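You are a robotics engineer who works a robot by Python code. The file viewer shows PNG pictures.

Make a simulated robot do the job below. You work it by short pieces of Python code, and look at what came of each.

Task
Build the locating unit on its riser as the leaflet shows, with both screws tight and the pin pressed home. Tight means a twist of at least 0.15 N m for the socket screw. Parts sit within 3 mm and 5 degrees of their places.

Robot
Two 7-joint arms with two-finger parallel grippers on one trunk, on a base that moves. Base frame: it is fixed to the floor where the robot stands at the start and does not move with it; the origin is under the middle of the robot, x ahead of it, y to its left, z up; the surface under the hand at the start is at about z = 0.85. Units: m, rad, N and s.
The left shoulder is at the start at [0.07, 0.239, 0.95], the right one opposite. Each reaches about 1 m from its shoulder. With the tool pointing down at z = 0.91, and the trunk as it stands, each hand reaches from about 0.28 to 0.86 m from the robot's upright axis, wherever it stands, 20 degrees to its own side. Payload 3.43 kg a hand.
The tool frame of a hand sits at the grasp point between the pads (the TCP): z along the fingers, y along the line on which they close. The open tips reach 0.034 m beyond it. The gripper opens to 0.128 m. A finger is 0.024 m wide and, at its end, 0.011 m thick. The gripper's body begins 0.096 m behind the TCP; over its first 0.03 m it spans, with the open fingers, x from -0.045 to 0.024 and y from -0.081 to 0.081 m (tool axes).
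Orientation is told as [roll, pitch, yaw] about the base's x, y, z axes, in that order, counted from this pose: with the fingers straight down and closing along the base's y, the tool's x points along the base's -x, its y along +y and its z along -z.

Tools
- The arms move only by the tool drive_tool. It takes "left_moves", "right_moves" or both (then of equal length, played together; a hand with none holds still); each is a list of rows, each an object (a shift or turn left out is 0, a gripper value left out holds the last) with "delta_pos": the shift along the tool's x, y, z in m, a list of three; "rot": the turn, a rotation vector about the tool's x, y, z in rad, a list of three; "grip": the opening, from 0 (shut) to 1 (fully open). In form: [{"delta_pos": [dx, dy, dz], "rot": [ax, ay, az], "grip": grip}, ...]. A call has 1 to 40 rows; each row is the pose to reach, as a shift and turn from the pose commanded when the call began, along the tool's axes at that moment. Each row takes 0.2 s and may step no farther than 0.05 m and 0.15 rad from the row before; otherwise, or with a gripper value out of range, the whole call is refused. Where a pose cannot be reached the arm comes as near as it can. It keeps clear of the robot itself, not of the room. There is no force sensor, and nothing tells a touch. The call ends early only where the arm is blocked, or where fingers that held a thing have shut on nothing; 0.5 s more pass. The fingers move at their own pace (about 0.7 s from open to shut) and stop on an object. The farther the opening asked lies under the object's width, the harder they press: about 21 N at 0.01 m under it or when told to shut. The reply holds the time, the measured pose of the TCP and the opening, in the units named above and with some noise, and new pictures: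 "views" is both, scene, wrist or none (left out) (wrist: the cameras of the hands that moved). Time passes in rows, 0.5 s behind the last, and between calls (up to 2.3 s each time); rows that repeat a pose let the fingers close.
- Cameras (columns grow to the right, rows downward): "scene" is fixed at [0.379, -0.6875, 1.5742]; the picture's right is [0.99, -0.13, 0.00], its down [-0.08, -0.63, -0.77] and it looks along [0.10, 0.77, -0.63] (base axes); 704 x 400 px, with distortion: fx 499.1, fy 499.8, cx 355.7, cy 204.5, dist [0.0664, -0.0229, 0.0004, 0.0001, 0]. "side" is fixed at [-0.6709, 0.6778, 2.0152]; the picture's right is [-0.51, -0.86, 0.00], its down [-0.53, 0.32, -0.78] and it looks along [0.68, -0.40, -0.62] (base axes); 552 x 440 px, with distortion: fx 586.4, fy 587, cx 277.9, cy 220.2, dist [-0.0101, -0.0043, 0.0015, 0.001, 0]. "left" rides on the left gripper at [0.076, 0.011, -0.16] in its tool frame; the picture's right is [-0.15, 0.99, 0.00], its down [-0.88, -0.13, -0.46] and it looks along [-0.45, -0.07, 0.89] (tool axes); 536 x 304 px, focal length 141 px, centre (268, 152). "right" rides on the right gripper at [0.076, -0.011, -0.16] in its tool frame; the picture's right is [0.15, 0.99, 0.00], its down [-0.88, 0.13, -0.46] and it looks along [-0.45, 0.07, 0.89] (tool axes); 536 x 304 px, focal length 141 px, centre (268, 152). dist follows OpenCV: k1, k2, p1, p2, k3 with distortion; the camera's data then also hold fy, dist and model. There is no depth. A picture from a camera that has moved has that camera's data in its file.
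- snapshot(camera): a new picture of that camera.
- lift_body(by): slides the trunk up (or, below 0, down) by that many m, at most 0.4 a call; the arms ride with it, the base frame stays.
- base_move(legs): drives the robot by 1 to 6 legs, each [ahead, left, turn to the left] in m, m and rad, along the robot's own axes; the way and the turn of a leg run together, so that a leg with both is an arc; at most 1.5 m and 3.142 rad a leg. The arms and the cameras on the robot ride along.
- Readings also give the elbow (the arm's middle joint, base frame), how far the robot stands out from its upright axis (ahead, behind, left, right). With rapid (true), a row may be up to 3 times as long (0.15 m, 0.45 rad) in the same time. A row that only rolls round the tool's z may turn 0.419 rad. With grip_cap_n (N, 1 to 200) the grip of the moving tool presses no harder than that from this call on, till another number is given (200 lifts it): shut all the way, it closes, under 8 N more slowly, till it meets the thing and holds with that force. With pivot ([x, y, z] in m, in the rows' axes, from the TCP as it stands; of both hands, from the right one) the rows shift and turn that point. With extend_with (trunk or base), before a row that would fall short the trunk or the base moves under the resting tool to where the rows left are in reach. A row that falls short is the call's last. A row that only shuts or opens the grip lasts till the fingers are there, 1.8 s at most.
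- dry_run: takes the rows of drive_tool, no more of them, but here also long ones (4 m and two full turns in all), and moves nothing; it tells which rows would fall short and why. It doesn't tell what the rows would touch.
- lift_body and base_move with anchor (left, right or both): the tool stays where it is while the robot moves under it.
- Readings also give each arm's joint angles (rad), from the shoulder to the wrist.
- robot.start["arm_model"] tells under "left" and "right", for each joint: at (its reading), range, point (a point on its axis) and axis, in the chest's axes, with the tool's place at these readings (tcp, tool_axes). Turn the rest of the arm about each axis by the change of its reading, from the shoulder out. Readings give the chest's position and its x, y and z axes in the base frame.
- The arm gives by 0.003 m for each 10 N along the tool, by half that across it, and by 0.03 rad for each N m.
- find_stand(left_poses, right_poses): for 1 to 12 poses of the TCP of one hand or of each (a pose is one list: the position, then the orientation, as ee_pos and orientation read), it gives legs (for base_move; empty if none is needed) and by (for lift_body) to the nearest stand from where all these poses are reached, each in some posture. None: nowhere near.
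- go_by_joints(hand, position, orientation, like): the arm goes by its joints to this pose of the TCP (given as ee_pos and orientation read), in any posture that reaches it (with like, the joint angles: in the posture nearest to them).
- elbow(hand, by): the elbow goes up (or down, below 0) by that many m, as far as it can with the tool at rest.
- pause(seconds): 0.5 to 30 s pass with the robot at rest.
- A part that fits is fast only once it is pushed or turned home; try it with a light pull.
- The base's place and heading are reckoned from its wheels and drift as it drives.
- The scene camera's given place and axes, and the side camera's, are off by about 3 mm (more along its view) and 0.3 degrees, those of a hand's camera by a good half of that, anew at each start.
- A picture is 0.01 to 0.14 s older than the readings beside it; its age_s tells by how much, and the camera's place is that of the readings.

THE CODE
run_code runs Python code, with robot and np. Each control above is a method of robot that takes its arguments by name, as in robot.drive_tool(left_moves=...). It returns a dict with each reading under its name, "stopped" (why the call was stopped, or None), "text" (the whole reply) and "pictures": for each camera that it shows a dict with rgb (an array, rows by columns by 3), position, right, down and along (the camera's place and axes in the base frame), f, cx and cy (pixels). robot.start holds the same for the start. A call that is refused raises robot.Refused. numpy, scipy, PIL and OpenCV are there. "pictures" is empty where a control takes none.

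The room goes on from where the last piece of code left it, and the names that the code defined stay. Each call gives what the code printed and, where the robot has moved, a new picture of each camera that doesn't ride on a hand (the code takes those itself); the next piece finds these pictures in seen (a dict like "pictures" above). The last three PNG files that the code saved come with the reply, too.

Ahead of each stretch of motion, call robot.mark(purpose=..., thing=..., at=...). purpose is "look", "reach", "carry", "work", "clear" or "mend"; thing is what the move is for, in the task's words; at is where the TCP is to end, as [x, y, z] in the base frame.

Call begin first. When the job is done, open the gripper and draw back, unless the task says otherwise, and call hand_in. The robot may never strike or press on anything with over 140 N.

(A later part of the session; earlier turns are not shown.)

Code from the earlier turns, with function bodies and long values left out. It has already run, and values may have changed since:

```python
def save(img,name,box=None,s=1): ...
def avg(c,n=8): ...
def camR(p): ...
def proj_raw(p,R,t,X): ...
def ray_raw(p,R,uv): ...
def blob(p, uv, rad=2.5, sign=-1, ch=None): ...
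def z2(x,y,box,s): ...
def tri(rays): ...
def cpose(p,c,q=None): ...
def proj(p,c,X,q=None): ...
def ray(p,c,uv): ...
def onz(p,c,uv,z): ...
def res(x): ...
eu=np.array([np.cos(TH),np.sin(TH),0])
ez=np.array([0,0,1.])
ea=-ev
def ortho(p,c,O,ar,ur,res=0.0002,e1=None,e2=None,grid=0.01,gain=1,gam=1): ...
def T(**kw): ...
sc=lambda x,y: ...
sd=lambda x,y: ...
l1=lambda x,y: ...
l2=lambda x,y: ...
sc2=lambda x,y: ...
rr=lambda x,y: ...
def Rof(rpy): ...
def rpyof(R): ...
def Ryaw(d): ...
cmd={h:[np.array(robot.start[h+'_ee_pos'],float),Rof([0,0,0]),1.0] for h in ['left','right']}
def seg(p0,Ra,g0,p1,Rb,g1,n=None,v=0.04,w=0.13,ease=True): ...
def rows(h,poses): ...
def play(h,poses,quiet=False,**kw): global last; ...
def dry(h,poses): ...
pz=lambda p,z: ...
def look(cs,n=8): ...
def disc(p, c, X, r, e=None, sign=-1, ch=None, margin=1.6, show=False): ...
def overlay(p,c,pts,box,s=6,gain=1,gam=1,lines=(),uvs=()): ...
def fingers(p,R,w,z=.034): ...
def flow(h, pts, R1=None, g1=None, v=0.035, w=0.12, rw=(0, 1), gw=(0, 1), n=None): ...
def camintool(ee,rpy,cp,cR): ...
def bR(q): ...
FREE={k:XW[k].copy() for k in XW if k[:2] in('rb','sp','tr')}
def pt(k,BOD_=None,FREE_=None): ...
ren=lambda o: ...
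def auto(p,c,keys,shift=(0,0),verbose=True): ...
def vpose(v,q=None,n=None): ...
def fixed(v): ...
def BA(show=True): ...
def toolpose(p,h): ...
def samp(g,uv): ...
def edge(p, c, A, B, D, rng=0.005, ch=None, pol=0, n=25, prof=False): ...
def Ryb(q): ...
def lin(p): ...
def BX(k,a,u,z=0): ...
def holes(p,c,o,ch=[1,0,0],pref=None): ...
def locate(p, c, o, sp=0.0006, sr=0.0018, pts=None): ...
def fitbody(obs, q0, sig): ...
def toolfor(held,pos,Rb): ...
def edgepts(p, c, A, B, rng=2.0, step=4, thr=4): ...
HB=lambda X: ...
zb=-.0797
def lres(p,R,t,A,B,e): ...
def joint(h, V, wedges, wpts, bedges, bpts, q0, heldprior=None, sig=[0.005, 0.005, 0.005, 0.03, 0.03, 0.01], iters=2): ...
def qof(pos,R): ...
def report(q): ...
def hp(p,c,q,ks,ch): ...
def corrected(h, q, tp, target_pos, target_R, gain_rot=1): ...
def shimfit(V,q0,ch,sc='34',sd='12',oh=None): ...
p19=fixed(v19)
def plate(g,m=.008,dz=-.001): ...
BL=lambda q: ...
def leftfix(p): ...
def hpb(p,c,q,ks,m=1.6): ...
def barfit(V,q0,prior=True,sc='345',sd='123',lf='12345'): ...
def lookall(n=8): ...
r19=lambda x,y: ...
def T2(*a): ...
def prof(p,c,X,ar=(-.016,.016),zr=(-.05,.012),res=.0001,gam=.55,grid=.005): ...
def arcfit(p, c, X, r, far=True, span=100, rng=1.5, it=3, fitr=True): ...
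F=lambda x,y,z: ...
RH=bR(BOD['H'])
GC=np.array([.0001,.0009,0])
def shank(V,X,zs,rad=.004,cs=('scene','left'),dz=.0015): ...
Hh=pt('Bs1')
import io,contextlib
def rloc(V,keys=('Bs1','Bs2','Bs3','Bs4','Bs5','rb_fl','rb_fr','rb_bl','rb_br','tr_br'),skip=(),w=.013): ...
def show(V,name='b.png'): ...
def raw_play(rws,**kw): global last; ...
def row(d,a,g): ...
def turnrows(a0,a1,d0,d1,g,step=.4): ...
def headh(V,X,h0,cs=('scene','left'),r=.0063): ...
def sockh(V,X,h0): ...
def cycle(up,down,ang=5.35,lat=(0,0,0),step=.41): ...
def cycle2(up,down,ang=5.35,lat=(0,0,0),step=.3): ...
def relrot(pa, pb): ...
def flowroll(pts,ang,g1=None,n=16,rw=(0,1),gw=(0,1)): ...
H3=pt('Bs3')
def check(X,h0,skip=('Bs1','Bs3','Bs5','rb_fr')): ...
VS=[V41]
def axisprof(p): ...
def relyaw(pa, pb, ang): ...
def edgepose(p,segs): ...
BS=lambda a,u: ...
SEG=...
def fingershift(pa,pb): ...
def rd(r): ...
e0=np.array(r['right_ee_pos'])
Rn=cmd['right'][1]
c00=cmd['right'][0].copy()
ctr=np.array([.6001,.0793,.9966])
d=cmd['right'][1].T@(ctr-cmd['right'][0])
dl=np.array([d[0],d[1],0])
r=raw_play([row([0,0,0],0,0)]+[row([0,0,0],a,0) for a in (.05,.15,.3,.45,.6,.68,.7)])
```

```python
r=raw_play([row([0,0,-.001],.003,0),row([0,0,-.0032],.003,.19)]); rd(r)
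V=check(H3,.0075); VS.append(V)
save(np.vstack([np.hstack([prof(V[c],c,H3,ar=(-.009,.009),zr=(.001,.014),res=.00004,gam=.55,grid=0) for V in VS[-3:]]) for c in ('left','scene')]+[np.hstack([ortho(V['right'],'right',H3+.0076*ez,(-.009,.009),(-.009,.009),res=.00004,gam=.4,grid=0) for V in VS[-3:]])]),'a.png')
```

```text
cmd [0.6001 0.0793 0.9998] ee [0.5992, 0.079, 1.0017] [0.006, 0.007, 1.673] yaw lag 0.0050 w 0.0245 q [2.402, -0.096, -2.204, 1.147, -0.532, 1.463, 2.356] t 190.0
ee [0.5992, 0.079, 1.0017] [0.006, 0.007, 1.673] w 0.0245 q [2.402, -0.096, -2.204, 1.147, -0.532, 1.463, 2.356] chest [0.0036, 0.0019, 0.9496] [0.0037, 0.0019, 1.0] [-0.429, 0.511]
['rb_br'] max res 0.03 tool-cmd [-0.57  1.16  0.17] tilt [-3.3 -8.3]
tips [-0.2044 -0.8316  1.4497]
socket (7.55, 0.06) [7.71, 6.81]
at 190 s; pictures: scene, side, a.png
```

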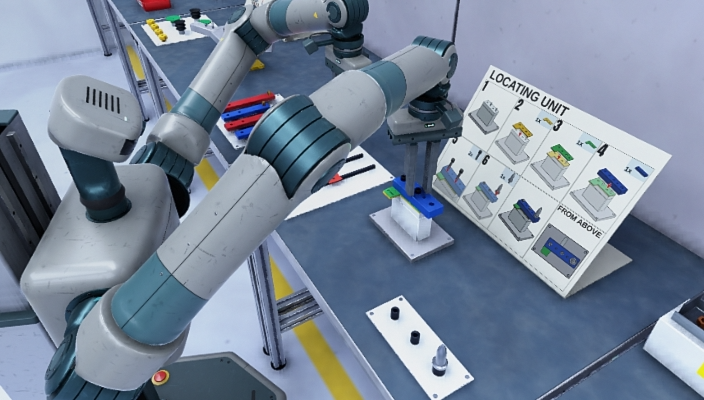

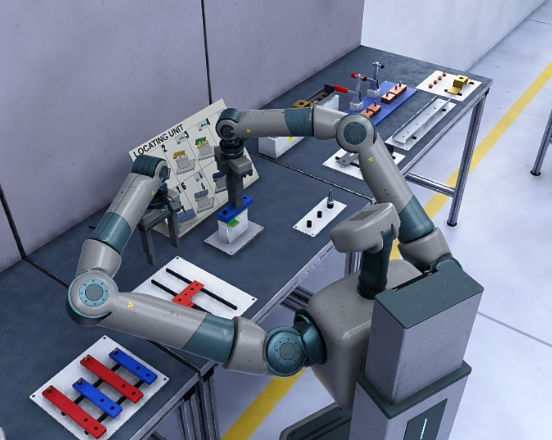

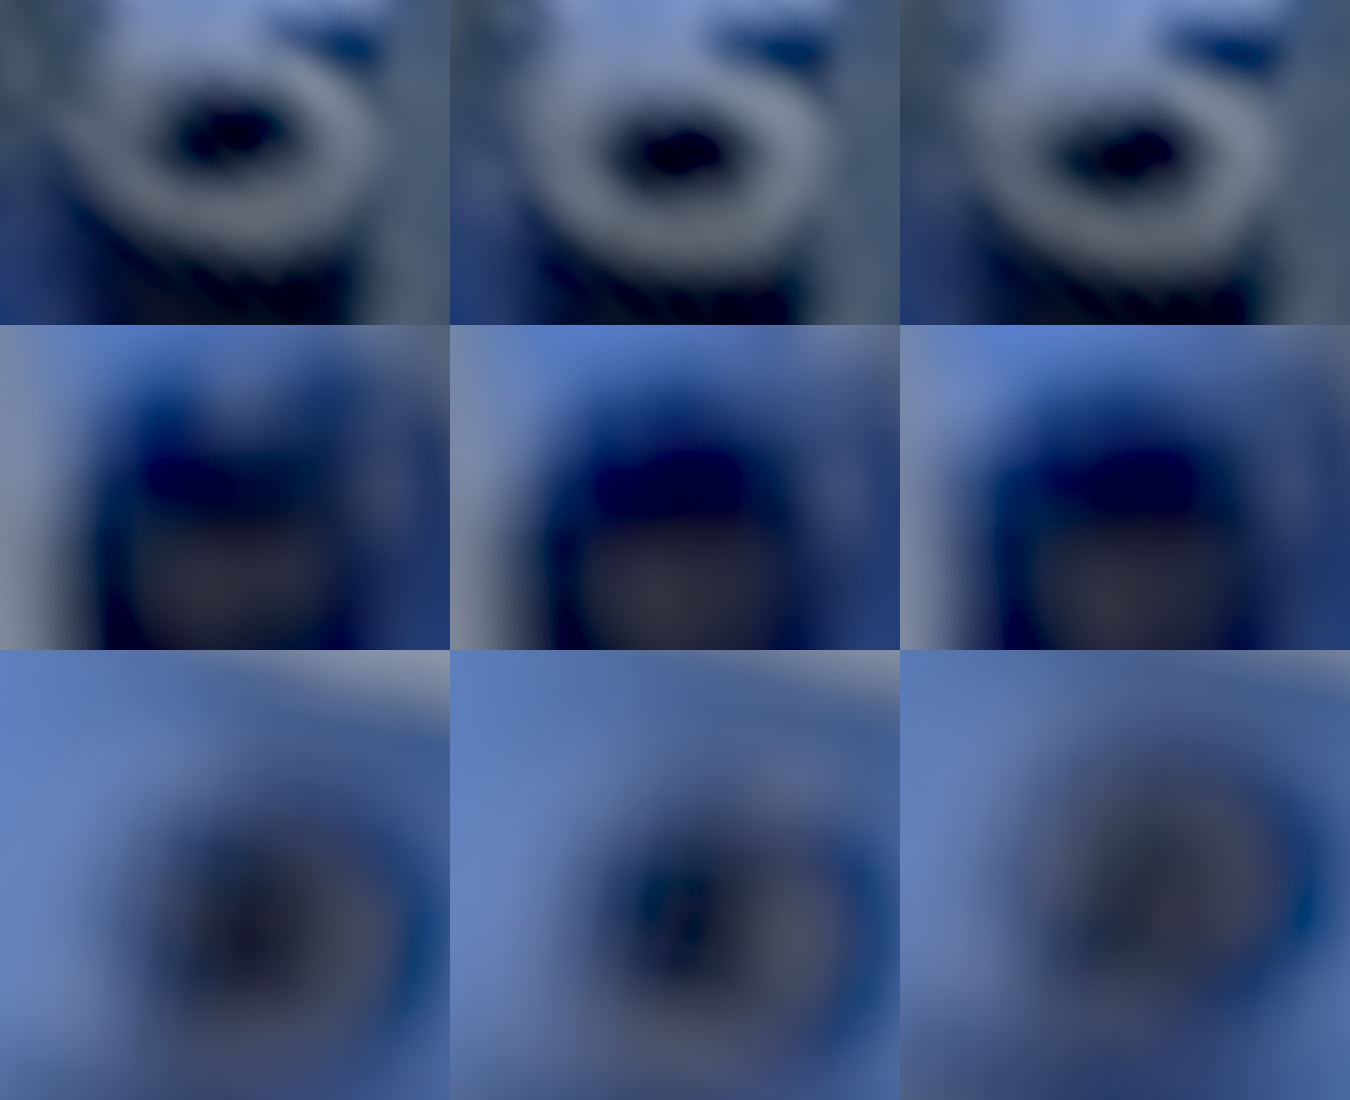

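```python
c0=cmd['right'][0].copy(); t1=np.array([.5795,.1255,.9966])
robot.mark(purpose='reach',thing='first socket screw',at=pz(t1,.9986).tolist())
rws=flowroll([pz(c0,1.011),pz(c0+(t1-c0)*.5,1.016),pz(t1,1.011),pz(t1,1.001)],-1.0,.19,n=8)
rws.append(row(cmd['right'][1].T@(t1-c0),-1.0,.15))
r=raw_play(rws); rd(r)
assert r['right_ee_pos'][2]<1.0005
robot.mark(purpose='work',thing='first socket screw',at=pz(t1,.9986).tolist())
r=raw_play([row([0,0,0],0,0)]+[row([0,0,0],a,0) for a in (.05,.15,.3,.45,.6,.75,.86,.9)]); rd(r)
```

```text
cmd [0.5795 0.1255 0.9966] ee [0.5794, 0.1251, 0.9995] [0.005, -0.001, 2.673] yaw lag 0.0050 w 0.0193 q [2.3, -0.119, -1.963, 1.108, -0.721, 1.548, 1.534] t 192.3
ee [0.5794, 0.1251, 0.9995] [0.005, -0.001, 2.673] w 0.0193 q [2.3, -0.119, -1.963, 1.108, -0.721, 1.548, 1.534] chest [0.0034, 0.0019, 0.9497] [0.0035, 0.0019, 1.0] [-0.429, 0.511]
cmd [0.5795 0.1255 0.9966] ee [0.5795, 0.1266, 0.9991] [-0.001, 0.002, 1.77] yaw lag 0.0020 w 0.0118 q [2.395, -0.166, -2.147, 1.112, -0.536, 1.468, 2.33] t 194.8
ee [0.5795, 0.1266, 0.9991] [-0.001, 0.002, 1.77] w 0.0118 q [2.395, -0.166, -2.147, 1.112, -0.536, 1.468, 2.33] chest [0.0038, 0.0023, 0.9496] [0.0038, 0.0023, 1.0] [-0.429, 0.511]
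at 195 s; pictures: scene, side
```

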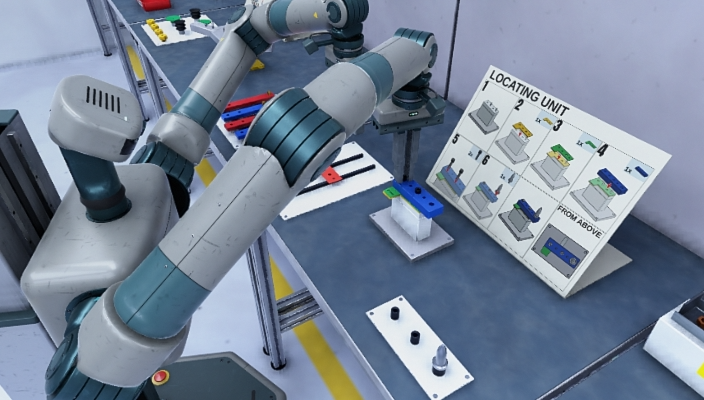

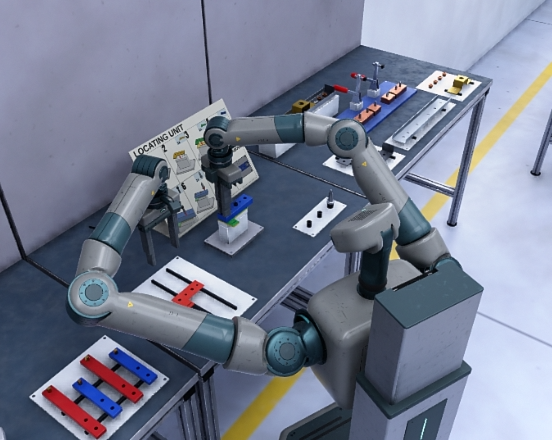

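```python
robot.mark(purpose='clear',thing='first socket screw',at=pz(t1,1.0).tolist())
r=raw_play([row([0,0,-.002],0,0),row([0,0,-.003],0,.19)])
V=check(Hh,.0075)
PNp=FREE['PN']; c0=cmd['right'][0].copy(); RP=Ryaw(103)
path=flow('right',[pz(c0,1.02),pz(c0+(PNp-c0)*.35,1.03),pz(c0+(PNp-c0)*.88,.995),pz(PNp,.963)],RP,.25,v=.042)
t=dry('right',path)['text']; assert 'every' in t; print([np.round((p[0]-c0)*1000) for p in path[:3]])
robot.mark(purpose='reach',thing='pin',at=pz(PNp,.9135).tolist())
r=play('right',path)
V50=look(['right','scene','side'],12); pR=V50['right']
tp,tR=toolpose(pR,'right'); print('tool-cmd',(tp-cmd['right'][0])*1000,rpyof(tR))
save(overlay(pR,'right',list(FREE.values()),(215,85,325,180),10,gam=1,lines=[plate('sp')]),'a.png')
save(np.hstack([overlay(V50['side'],'side',[],(200,180,270,260),8),overlay(p19,'right',[],(385,40,485,120),8)]),'b.png')
```

```text
cmd [0.5795 0.1255 0.9996] ee [0.5794, 0.1265, 1.0012] [0.003, 0.004, 1.768] yaw lag 0.0000 w 0.0249 q [2.396, -0.166, -2.147, 1.11, -0.534, 1.471, 2.332] t 195.8
['Bs2', 'Bs4', 'rb_br'] max res 0.13 tool-cmd [-1.21  1.61  0.04] tilt [ 0.5 -5.5]
tips [-1.4057 -1.531   1.1146]
socket (7.7, 0.02) [7.28, 6.9]
every row is in reach
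[array([ 0.,  0., 13.]), array([ -0., -12.,  25.]), array([ -1., -38.,  28.])]
cmd [ 0.5671 -0.2463  0.963 ] [0.     0.     1.7977] | ee [0.5669, -0.2469, 0.9637] [-0.003, -0.002, 1.795] w 0.0308 q [2.417, 0.665, -2.143, 1.719, -0.946, 1.506, 2.187] t 199.3
tool-cmd [-0.9414 -0.626  -0.1158] [-0.0024 -0.0001  1.7945]
at 199 s; pictures: scene, side, a.png, b.png
```

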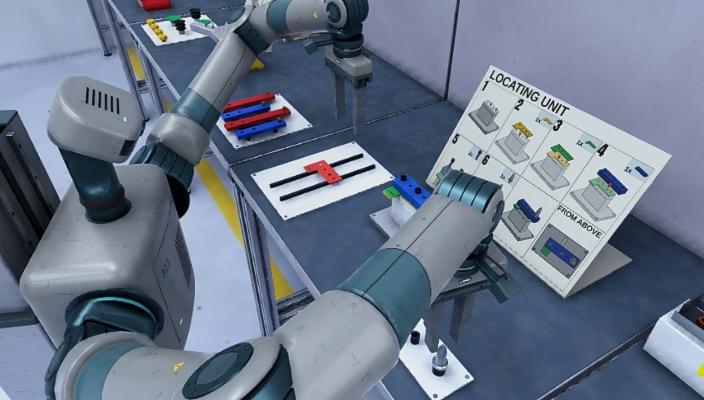

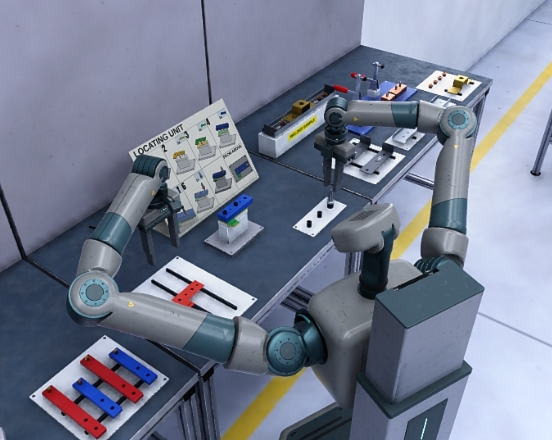

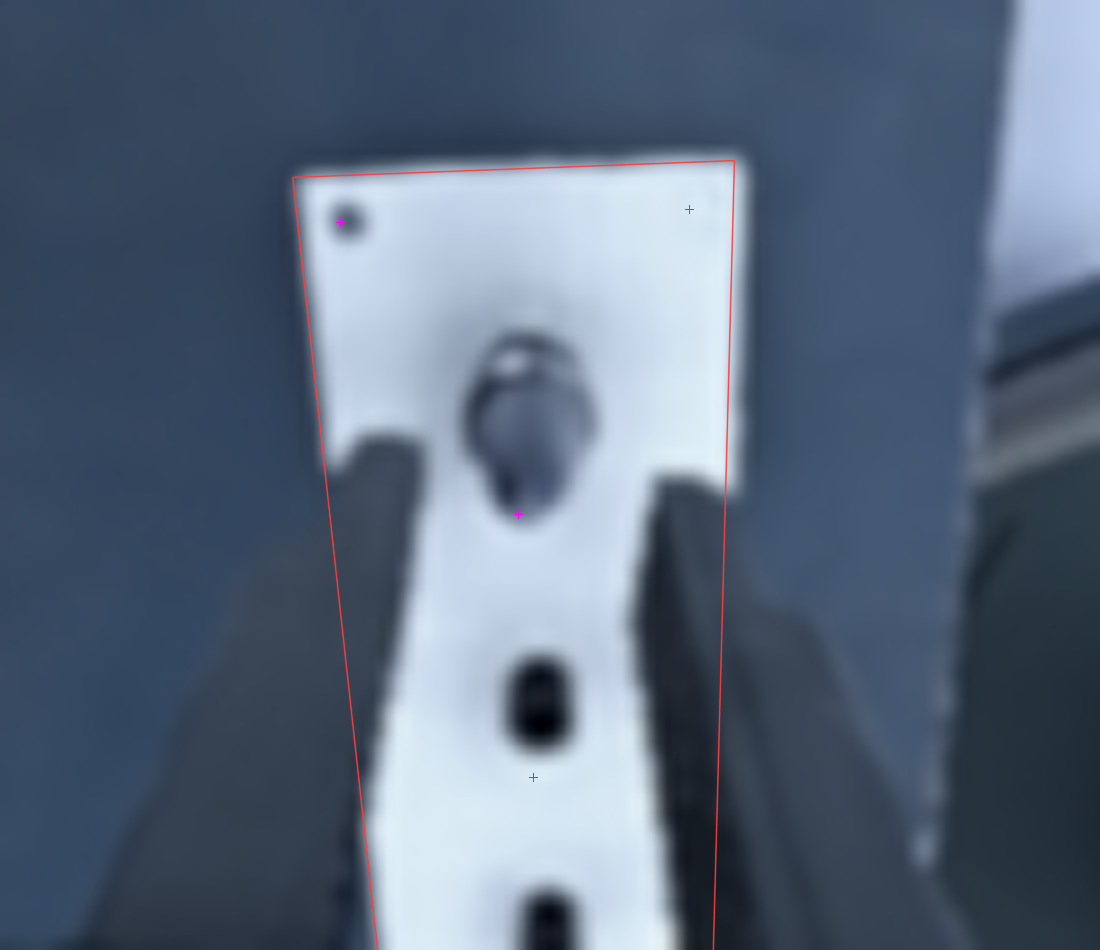

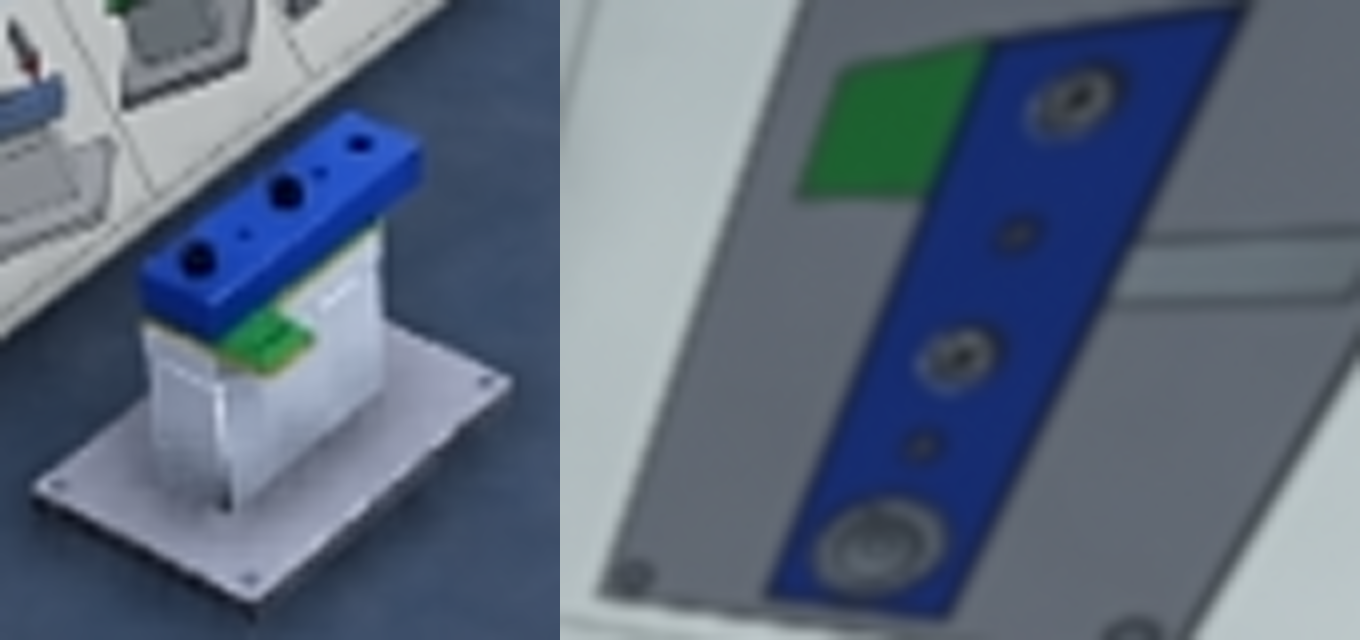

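```python
C=plate('sp'); lerp=lambda a,b,t:a+(b-a)*t
segs=[(lerp(C[1],C[2],.08),lerp(C[1],C[2],.92)),(lerp(C[1],C[0],.02),lerp(C[1],C[0],.24)),(lerp(C[2],C[3],.02),lerp(C[2],C[3],.2))]
tp,rpy,e=edgepose(pR,segs); tR=Rof(rpy); d=tR.T@(pz(PNp,.89)-tp)-GC; print((tp-cmd['right'][0])*1000,rpy,e,d)
assert np.abs(d[:2]).max()<.002
g=pz(cmd['right'][0]+tR@np.array([d[0],d[1],0]),.9142)
r=play('right',[(pz(g,z),RP,gg) for z,gg in [(.954,.25),(.938,.25),(.923,.23),(.916,.21),(.9142,.19),(.9142,.13),(.9142,0)]]); rd(r)
V51=look(['right','scene'])
assert .0135<r['right_grip_width']<.0175
H5=pt('Bs5'); hov=pz(H5,.9142+(.9645+.007-.8527))
robot.mark(purpose='carry',thing='pin',at=(hov-[0,0,.025]).tolist())
path=[(g+[0,0,.003],RP,0)]+flow('right',[pz(g,.942),pz(g+(hov-g)*.1,.985),pz(g+(hov-g)*.5,hov[2]+.008),hov],RP,v=.032)
t=dry('right',path)['text']; assert 'every' in t
r=play('right',path); rd(r)
V52=lookall()
tp,rpy,e=edgepose(V52['right'],[SEG[0],SEG[1],(BX('H',.1161,-.05,zb),BX('H',.1157,.05,zb)),SEG[-1]]); print((tp-cmd['right'][0])*1000,rpy,e,(tp+Rof(rpy)@(GC+[0,0,.06])-H5)@RH*1000)
sh=shank(V52,H5,{'scene':[.009,.012],'left':[.009,.012,.015]},rad=.005)
save(np.hstack([prof(V52[c],c,H5,ar=(-.02,.02),zr=(-.01,.055),gam=.7) for c in ('scene','left','side')]+[prof(V51['scene'],'scene',pz(PNp,.8527),ar=(-.02,.02),zr=(-.01,.055),gam=.7)]),'a.png'); show(V52)
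```

```text
[ 0.1368 -0.1879  0.616 ] [-0.0041 -0.0011  1.7964] 0.054485838364911825 [-0.0002 -0.0005  0.0736]
cmd [ 0.5676 -0.246   0.9142] [0.     0.     1.7977] | ee [0.5667, -0.2462, 0.9157] [0.002, 0.0, 1.796] w 0.0146 q [2.36, 0.681, -2.166, 1.789, -1.004, 1.426, 2.229] t 201.6
ee [0.5667, -0.2462, 0.9157] [0.002, 0.0, 1.796] w 0.0146 q [2.36, 0.681, -2.166, 1.789, -1.004, 1.426, 2.229] chest [0.0032, -0.0, 0.9485] [0.0036, 0.0004, 1.0] [-0.429, 0.511]
every row is in reach
cmd [0.617  0.0398 1.033 ] [0.     0.     1.7977] | ee [0.6165, 0.041, 1.0356] [0.002, 0.0, 1.796] w 0.0146 q [2.318, 0.014, -1.998, 1.091, -0.74, 1.623, 2.276] t 205.6
ee [0.6165, 0.041, 1.0356] [0.002, 0.0, 1.796] w 0.0146 q [2.318, 0.014, -1.998, 1.091, -0.74, 1.623, 2.276] chest [0.0027, 0.0011, 0.949] [0.0038, 0.0017, 1.0] [-0.429, 0.511]
loc res [-0.04 -0.02  0.    0.01  0.01  0.02  0.03  0.01 -0.    0.03  0.03 -0.01  0.03 -0.07 -0.04  0.04] n [-0.4  0.2 -0.2  0.   0.1  0.1]
[-0.7296  1.8801  0.4082] [0.0007 0.0015 1.7935] 0.04576461870958394 [-2.0033 -0.8841  8.884 ]
scene 0.009 off -1.18 dia 7.49 dir(a,u) [0.66 0.75]
scene 0.012 off -1.61 dia 8.97 dir(a,u) [0.66 0.75]
left 0.009 off -0.16 dia 5.94 dir(a,u) [ 0.19 -0.98]
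left 0.012 off 0.21 dia 7.92 dir(a,u) [ 0.19 -0.98]
left 0.015 off 0.05 dia 7.17 dir(a,u) [ 0.19 -0.98]
at 206 s; pictures: scene, side, a.png, b.png
```

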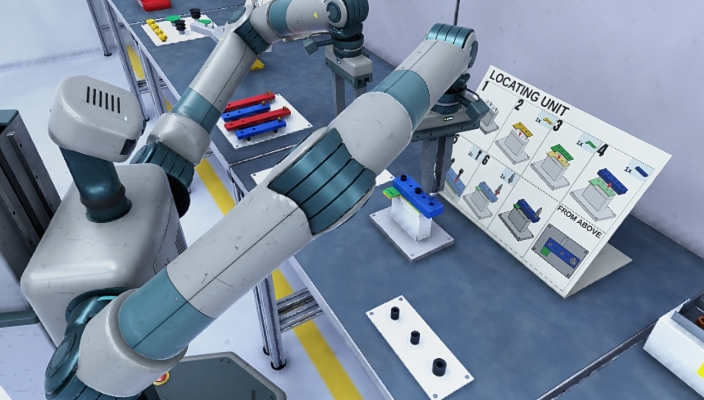

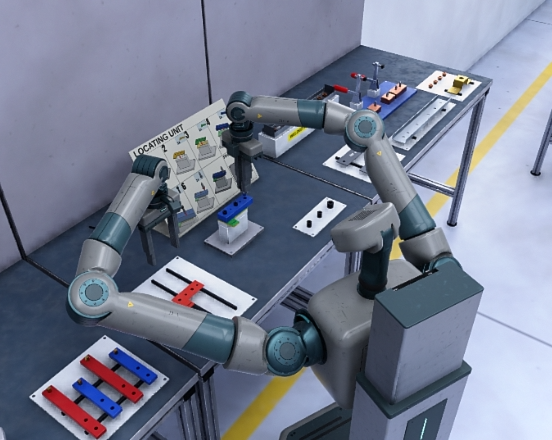

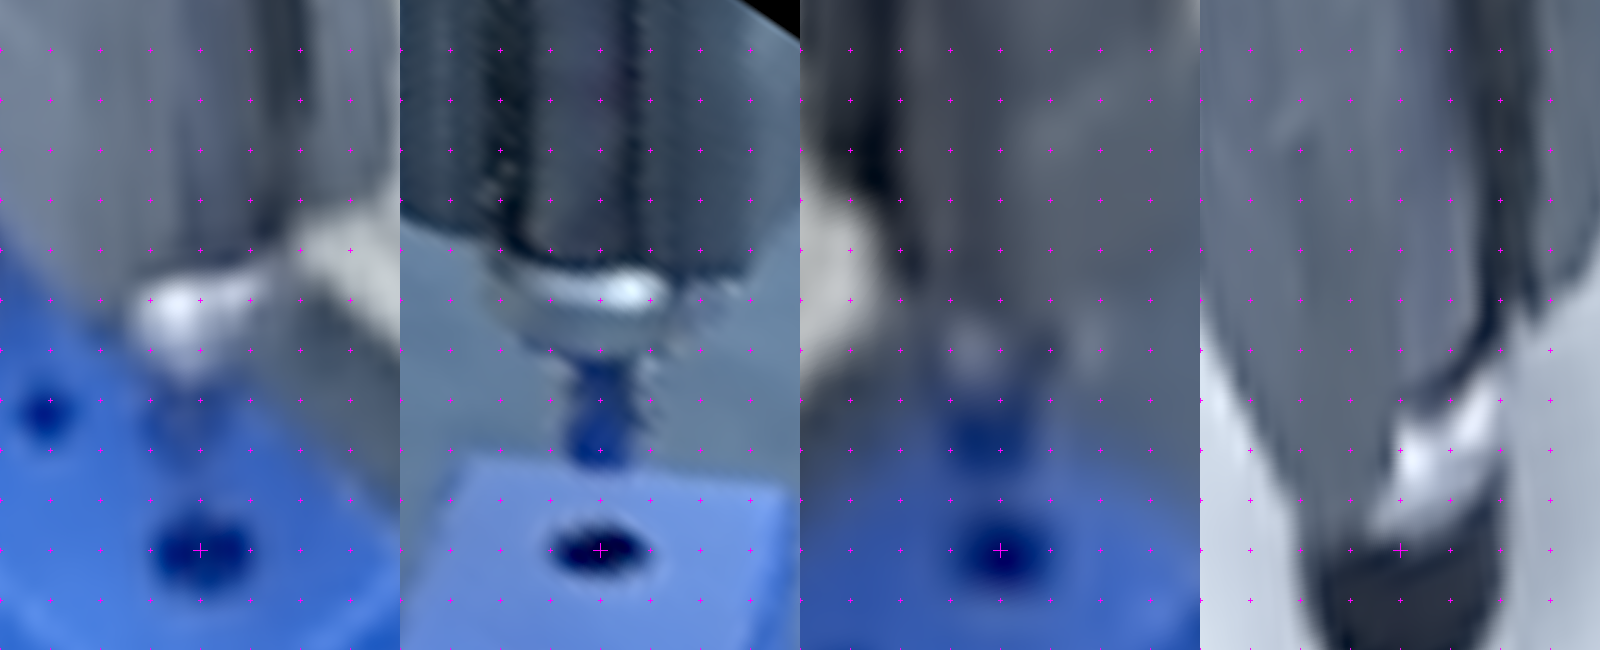

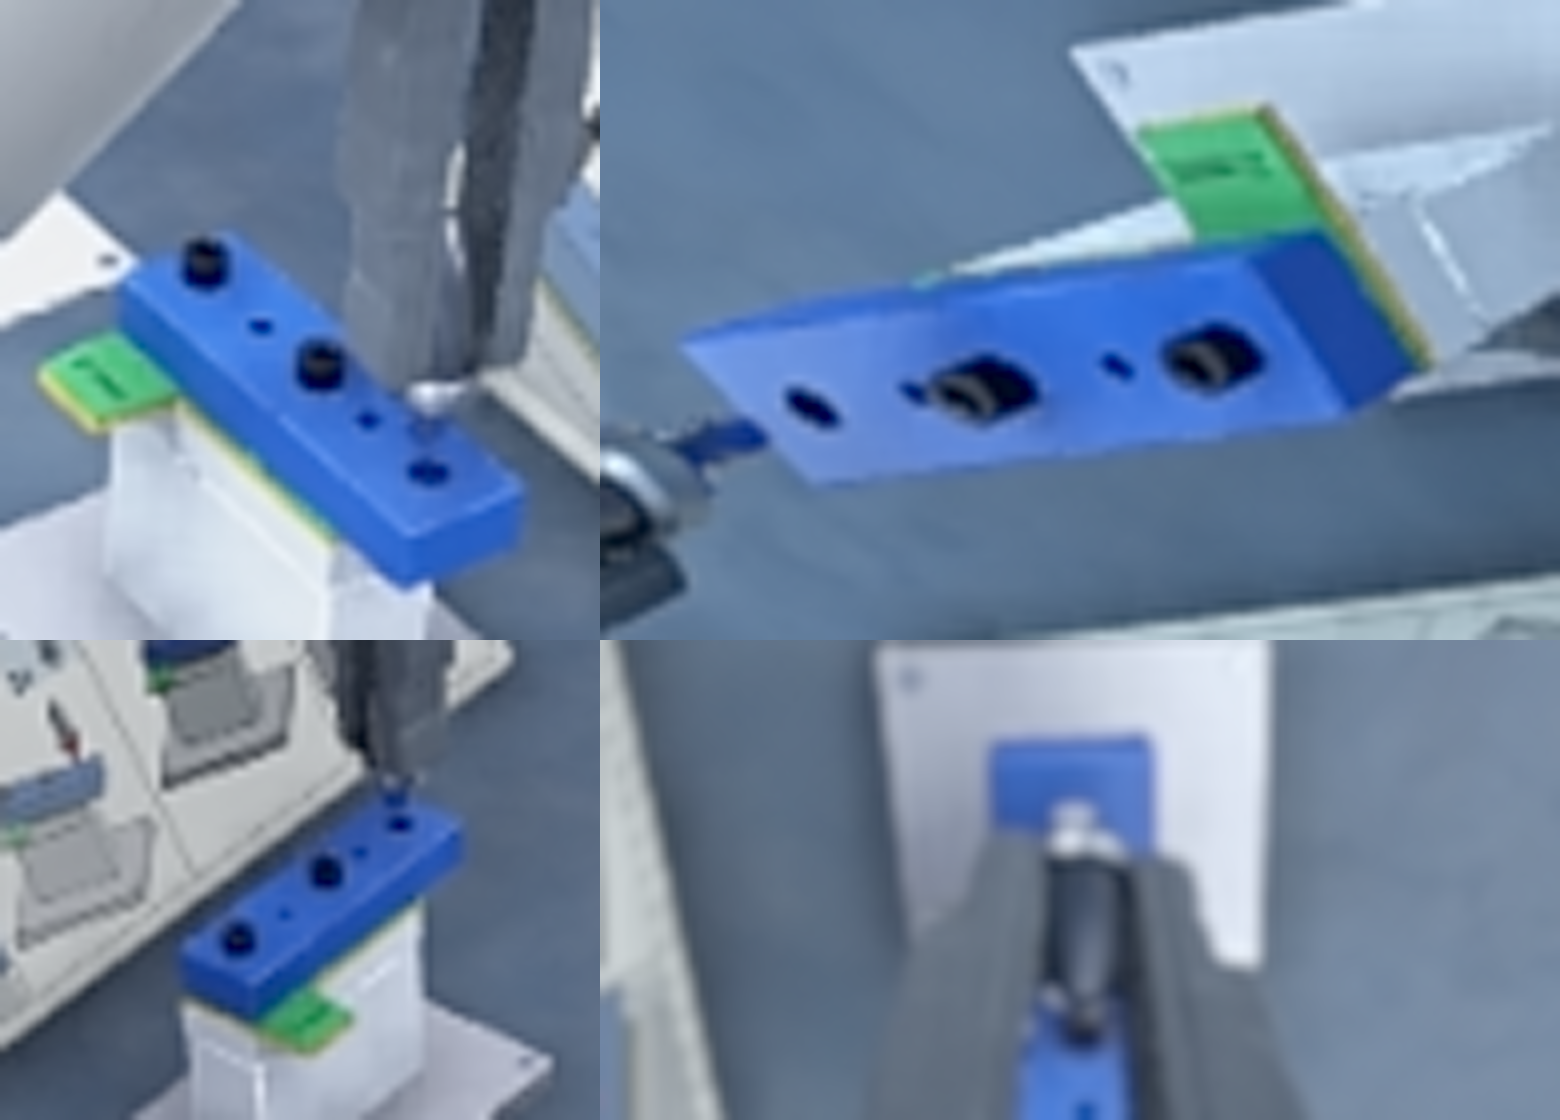

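```python
SEGP=[SEG[0],SEG[1],(BX('H',.1161,-.05,zb),BX('H',.1157,.05,zb)),SEG[-1],(BS(.11,-.015),BS(.11,.015))][:4]
h0=cmd['right'][0]+.0014*ea+.0004*eu
r=play('right',[(h0-[0,0,dz],RP,0) for dz in (.003,.0055)]); rd(r)
def pinlook(zr=(-.01,.045)):
    buf=io.StringIO()
    with contextlib.redirect_stdout(buf): V=lookall(12)
    tp,rpy,e=edgepose(V['right'],SEGP); print('tool-cmd',(tp-cmd['right'][0])*1000,rpy,'tip',(tp+Rof(rpy)@(GC+[0,0,.061])-H5)@RH*1000)
    save(np.hstack([prof(V[c],c,H5,ar=(-.02,.02),zr=zr,gam=.7) for c in ('scene','left','side')]),'a.png'); return V
V53=pinlook()
sh=shank(V53,H5,{'scene':[.007,.009],'left':[.005,.008,.011],'side':[.008]},rad=.005,cs=('scene','left','side'))
```

```text
cmd [0.6179 0.0387 1.0275] [0.     0.     1.7977] | ee [0.6175, 0.0398, 1.0277] [0.002, 0.0, 1.796] w 0.0146 q [2.313, 0.021, -2.002, 1.103, -0.745, 1.611, 2.278] t 206.4
ee [0.6175, 0.0398, 1.0277] [0.002, 0.0, 1.796] w 0.0146 q [2.313, 0.021, -2.002, 1.103, -0.745, 1.611, 2.278] chest [0.0028, 0.0012, 0.9489] [0.0039, 0.0018, 1.0] [-0.429, 0.511]
tool-cmd [0.0331 0.9397 0.3312] [-0.0005  0.0016  1.7923] tip [ 0.5832 -0.0867  2.306 ]
scene 0.007 off 0.26 dia 9.61 dir(a,u) [0.66 0.75]
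scene 0.009 off 0.18 dia 9.95 dir(a,u) [0.66 0.75]
left 0.005 off -0.01 dia 7.94 dir(a,u) [ 0.19 -0.98]
left 0.008 off -0.28 dia 9.11 dir(a,u) [ 0.19 -0.98]
left 0.011 off -0.05 dia 6.42 dir(a,u) [ 0.19 -0.98]
side 0.008 off -0.24 dia 8.91 dir(a,u) [ 0.65 -0.76]
at 206 s; pictures: scene, side, a.png
```

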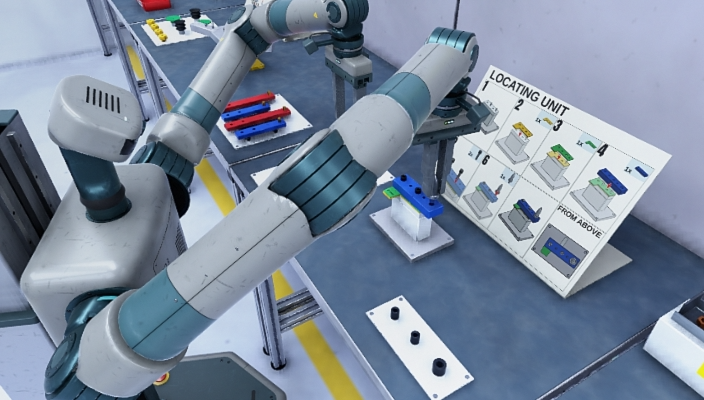

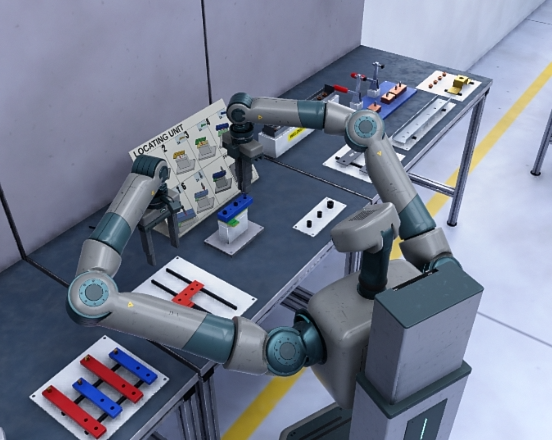

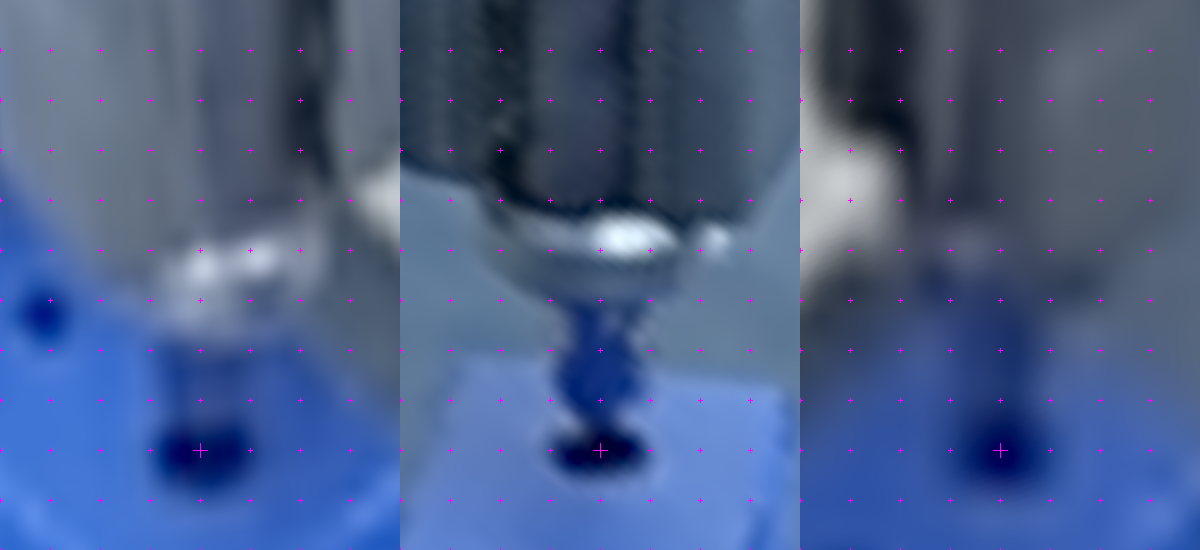

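```python
h0=cmd['right'][0].copy()
robot.mark(purpose='work',thing='pin',at=pz(h0,1.006).tolist())
r=play('right',[(h0-[0,0,dz],RP,0) for dz in (.002,.004,.006,.008)]); rd(r)
lag=(r['right_ee_pos'][2]+toolpose(r['pictures']['right'],'right')[0][2])/2-cmd['right'][0][2]; print('lag',lag)
if lag<.002:
    r=play('right',[(h0-[0,0,dz],RP,0) for dz in (.011,.014,.017,.020,.022,.024)]); rd(r)
V54=pinlook((-.015,.04))
```

```text
cmd [0.6179 0.0387 1.0195] [0.     0.     1.7977] | ee [0.6182, 0.0385, 1.0206] [0.002, -0.001, 1.796] w 0.0146 q [2.307, 0.026, -2.004, 1.126, -0.75, 1.592, 2.286] t 207.4
ee [0.6182, 0.0385, 1.0206] [0.002, -0.001, 1.796] w 0.0146 q [2.307, 0.026, -2.004, 1.126, -0.75, 1.592, 2.286] chest [0.0028, 0.0012, 0.9489] [0.0039, 0.0018, 1.0] [-0.429, 0.511]
lag 0.001133907008646462
cmd [0.6179 0.0387 1.0035] [0.     0.     1.7977] | ee [0.6166, 0.0373, 1.0115] [-0.007, 0.001, 1.795] w 0.0146 q [2.3, 0.033, -2.007, 1.15, -0.759, 1.567, 2.299] t 208.8
ee [0.6166, 0.0373, 1.0115] [-0.007, 0.001, 1.795] w 0.0146 q [2.3, 0.033, -2.007, 1.15, -0.759, 1.567, 2.299] chest [0.0028, 0.0014, 0.9488] [0.0027, 0.0015, 1.0] [-0.429, 0.511]
tool-cmd [-0.2063  1.2502  7.9793] [-0.0059  0.0024  1.7929] tip [  0.3119   0.134  -14.0496]
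at 209 s; pictures: scene, side, a.png
```

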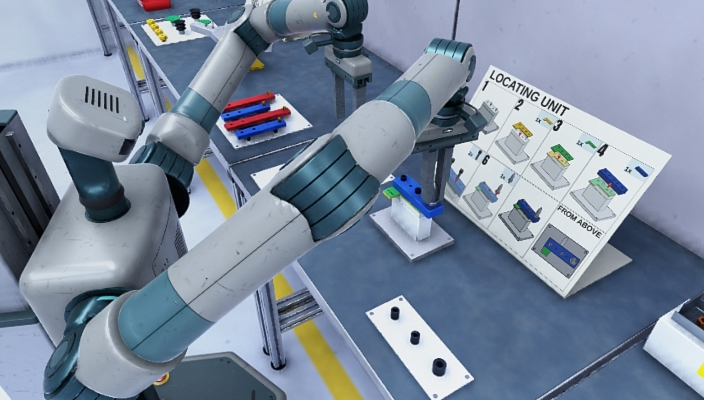

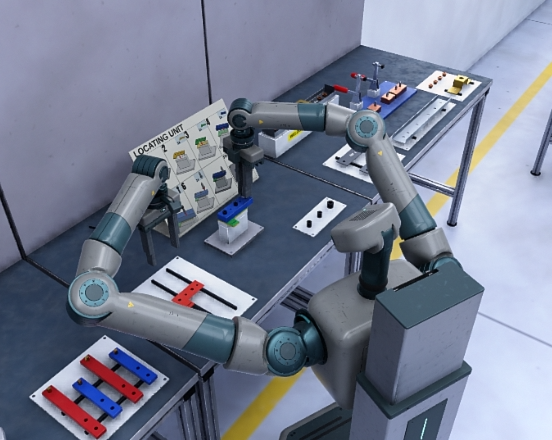

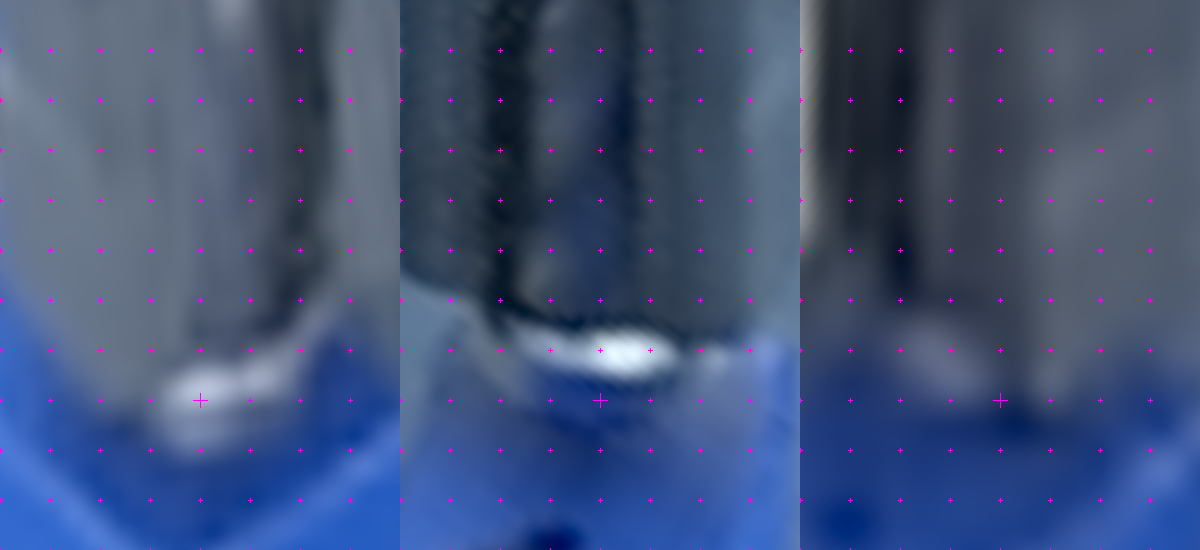

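```python
r=play('right',[(h0-[0,0,dz],RP,0) for dz in (.0265,.029,.031)]); rd(r)
V55=pinlook((-.015,.04))
```

```text
cmd [0.6179 0.0387 0.9965] [0.     0.     1.7977] | ee [0.6165, 0.0392, 1.0069] [-0.005, 0.001, 1.795] w 0.015 q [2.295, 0.035, -2.009, 1.162, -0.763, 1.557, 2.302] t 209.8
ee [0.6165, 0.0392, 1.0069] [-0.005, 0.001, 1.795] w 0.015 q [2.295, 0.035, -2.009, 1.162, -0.763, 1.557, 2.302] chest [0.0026, 0.0014, 0.9488] [0.0025, 0.0015, 1.0] [-0.429, 0.511]
tool-cmd [-0.0513  1.1203  9.8372] [-0.0051  0.0011  1.7926] tip [  0.4043   0.1902 -19.1915]
at 210 s; pictures: scene, side, a.png
```

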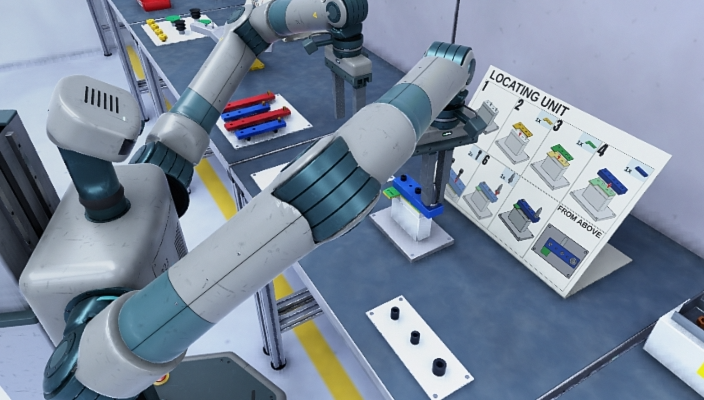

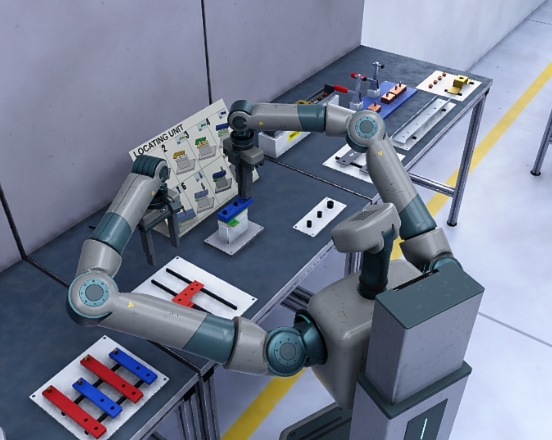

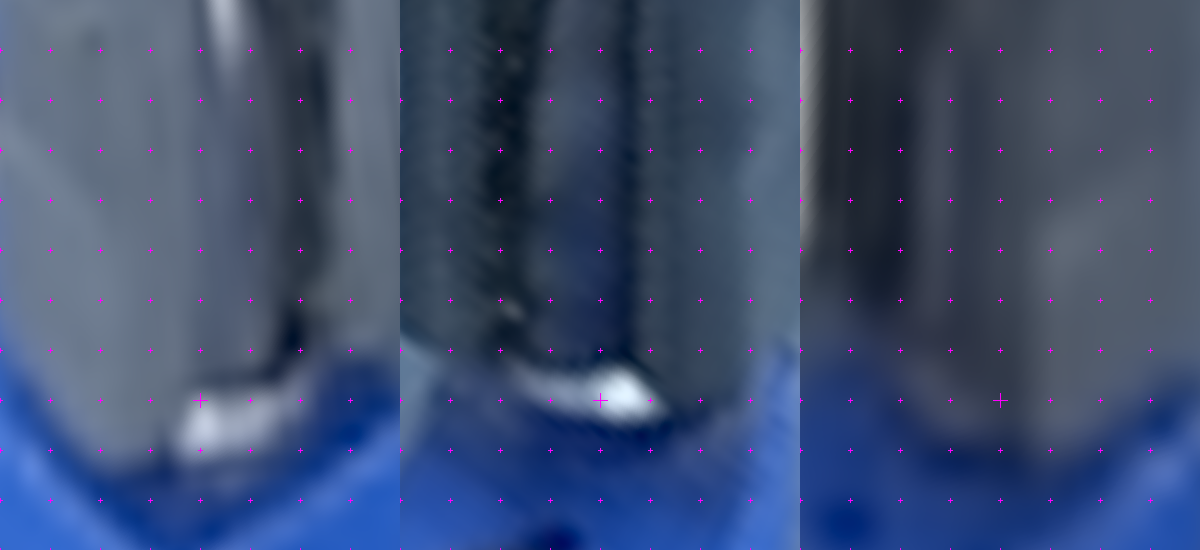

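```python
r=play('right',[(h0-[0,0,dz],RP,0) for dz in (.0335,.036,.0375)]); rd(r)
V56=pinlook((-.015,.04))
save(np.hstack([prof(V['left'],'left',H5,ar=(-.02,.02),zr=(-.015,.03),gam=.7) for V in (V53,V54,V55,V56)]),'b.png')
```

```text
cmd [0.6179 0.0387 0.99  ] [0.     0.     1.7977] | ee [0.6164, 0.0391, 1.0067] [-0.008, -0.001, 1.795] w 0.0147 q [2.295, 0.037, -2.009, 1.164, -0.764, 1.553, 2.304] t 210.4
ee [0.6164, 0.0391, 1.0067] [-0.008, -0.001, 1.795] w 0.0147 q [2.295, 0.037, -2.009, 1.164, -0.764, 1.553, 2.304] chest [0.0011, 0.0033, 0.9508] [0.0016, 0.0015, 1.0] [-0.429, 0.511]
tool-cmd [-0.0269  1.1708 15.7636] [-0.007   0.0008  1.7913] tip [  0.3721   0.3472 -19.7662]
at 210 s; pictures: scene, side, a.png, b.png
```

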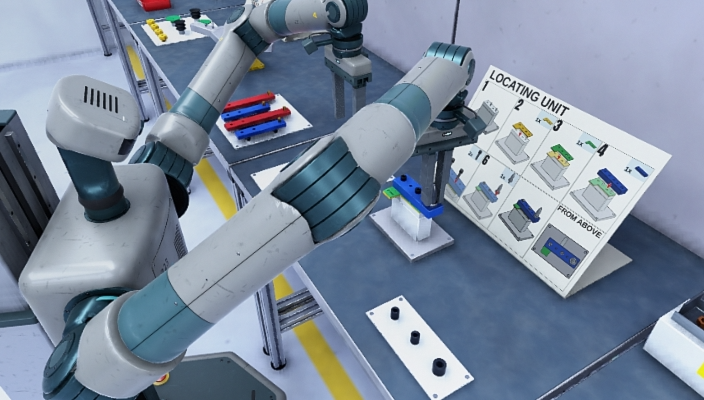

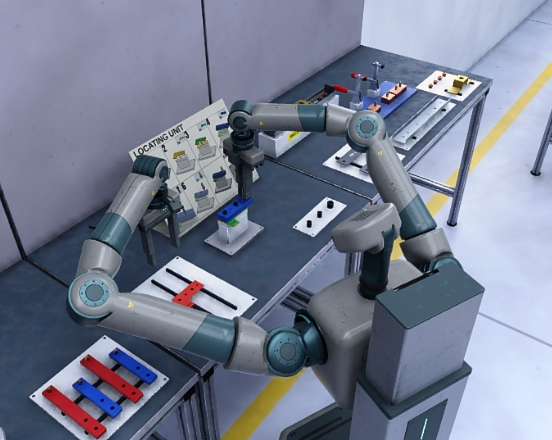

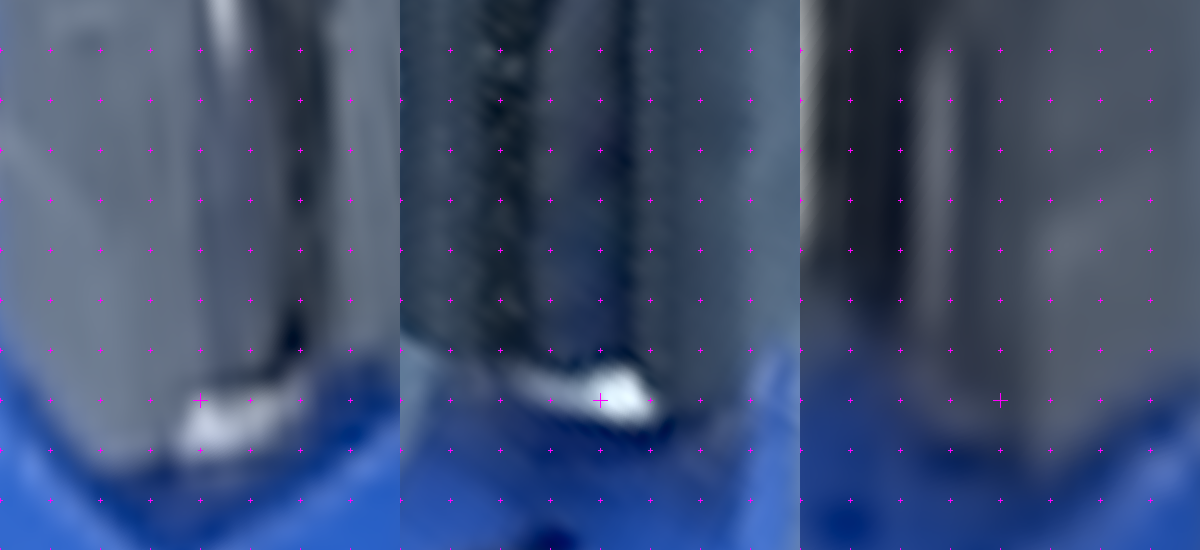

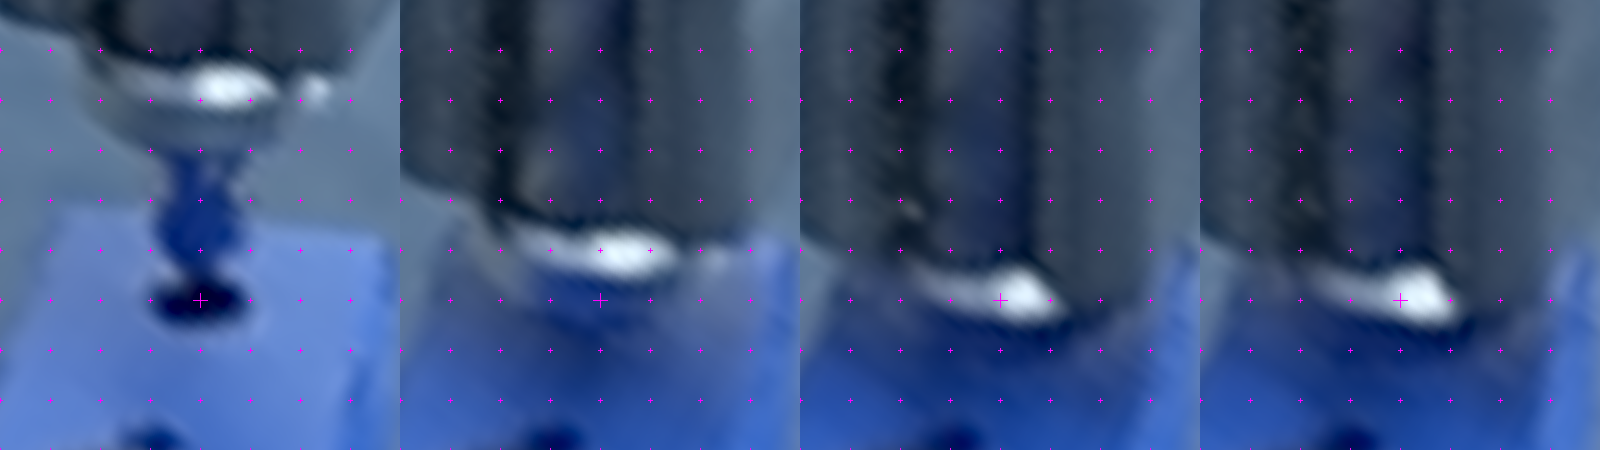

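```python
r=play('right',[(pz(h0,z),RP,0) for z in (.997,1.004,1.007,1.0085)]); rd(r)
V57=pinlook((-.015,.04))
def hl(V):
    im=prof(V['left'],'left',H5,ar=(-.005,.001),zr=(-.005,.012),gam=1,grid=0).astype(float).mean((1,2)); w=np.clip(im-(im.max()+np.median(im))/2,0,None); return 12-(w*np.arange(len(w))).sum()/w.sum()/10
print([round(hl(V),2) for V in (V54,V55,V56,V57)])
```

```text
cmd [0.6179 0.0387 1.0085] [0.     0.     1.7977] | ee [0.6169, 0.0393, 1.0068] [0.004, 0.004, 1.796] w 0.0147 q [2.295, 0.033, -2.007, 1.155, -0.759, 1.567, 2.3] t 211.4
ee [0.6169, 0.0393, 1.0068] [0.004, 0.004, 1.796] w 0.0147 q [2.295, 0.033, -2.007, 1.155, -0.759, 1.567, 2.3] chest [0.0047, 0.0019, 0.9503] [0.0042, 0.0016, 1.0] [-0.429, 0.511]
tool-cmd [-0.0089  1.2982 -2.5224] [0.0009 0.0033 1.793 ] tip [  0.326   -0.0849 -19.546 ]
[np.float64(4.66), np.float64(0.62), np.float64(0.56), np.float64(0.81)]
at 211 s; pictures: scene, side, a.png
```

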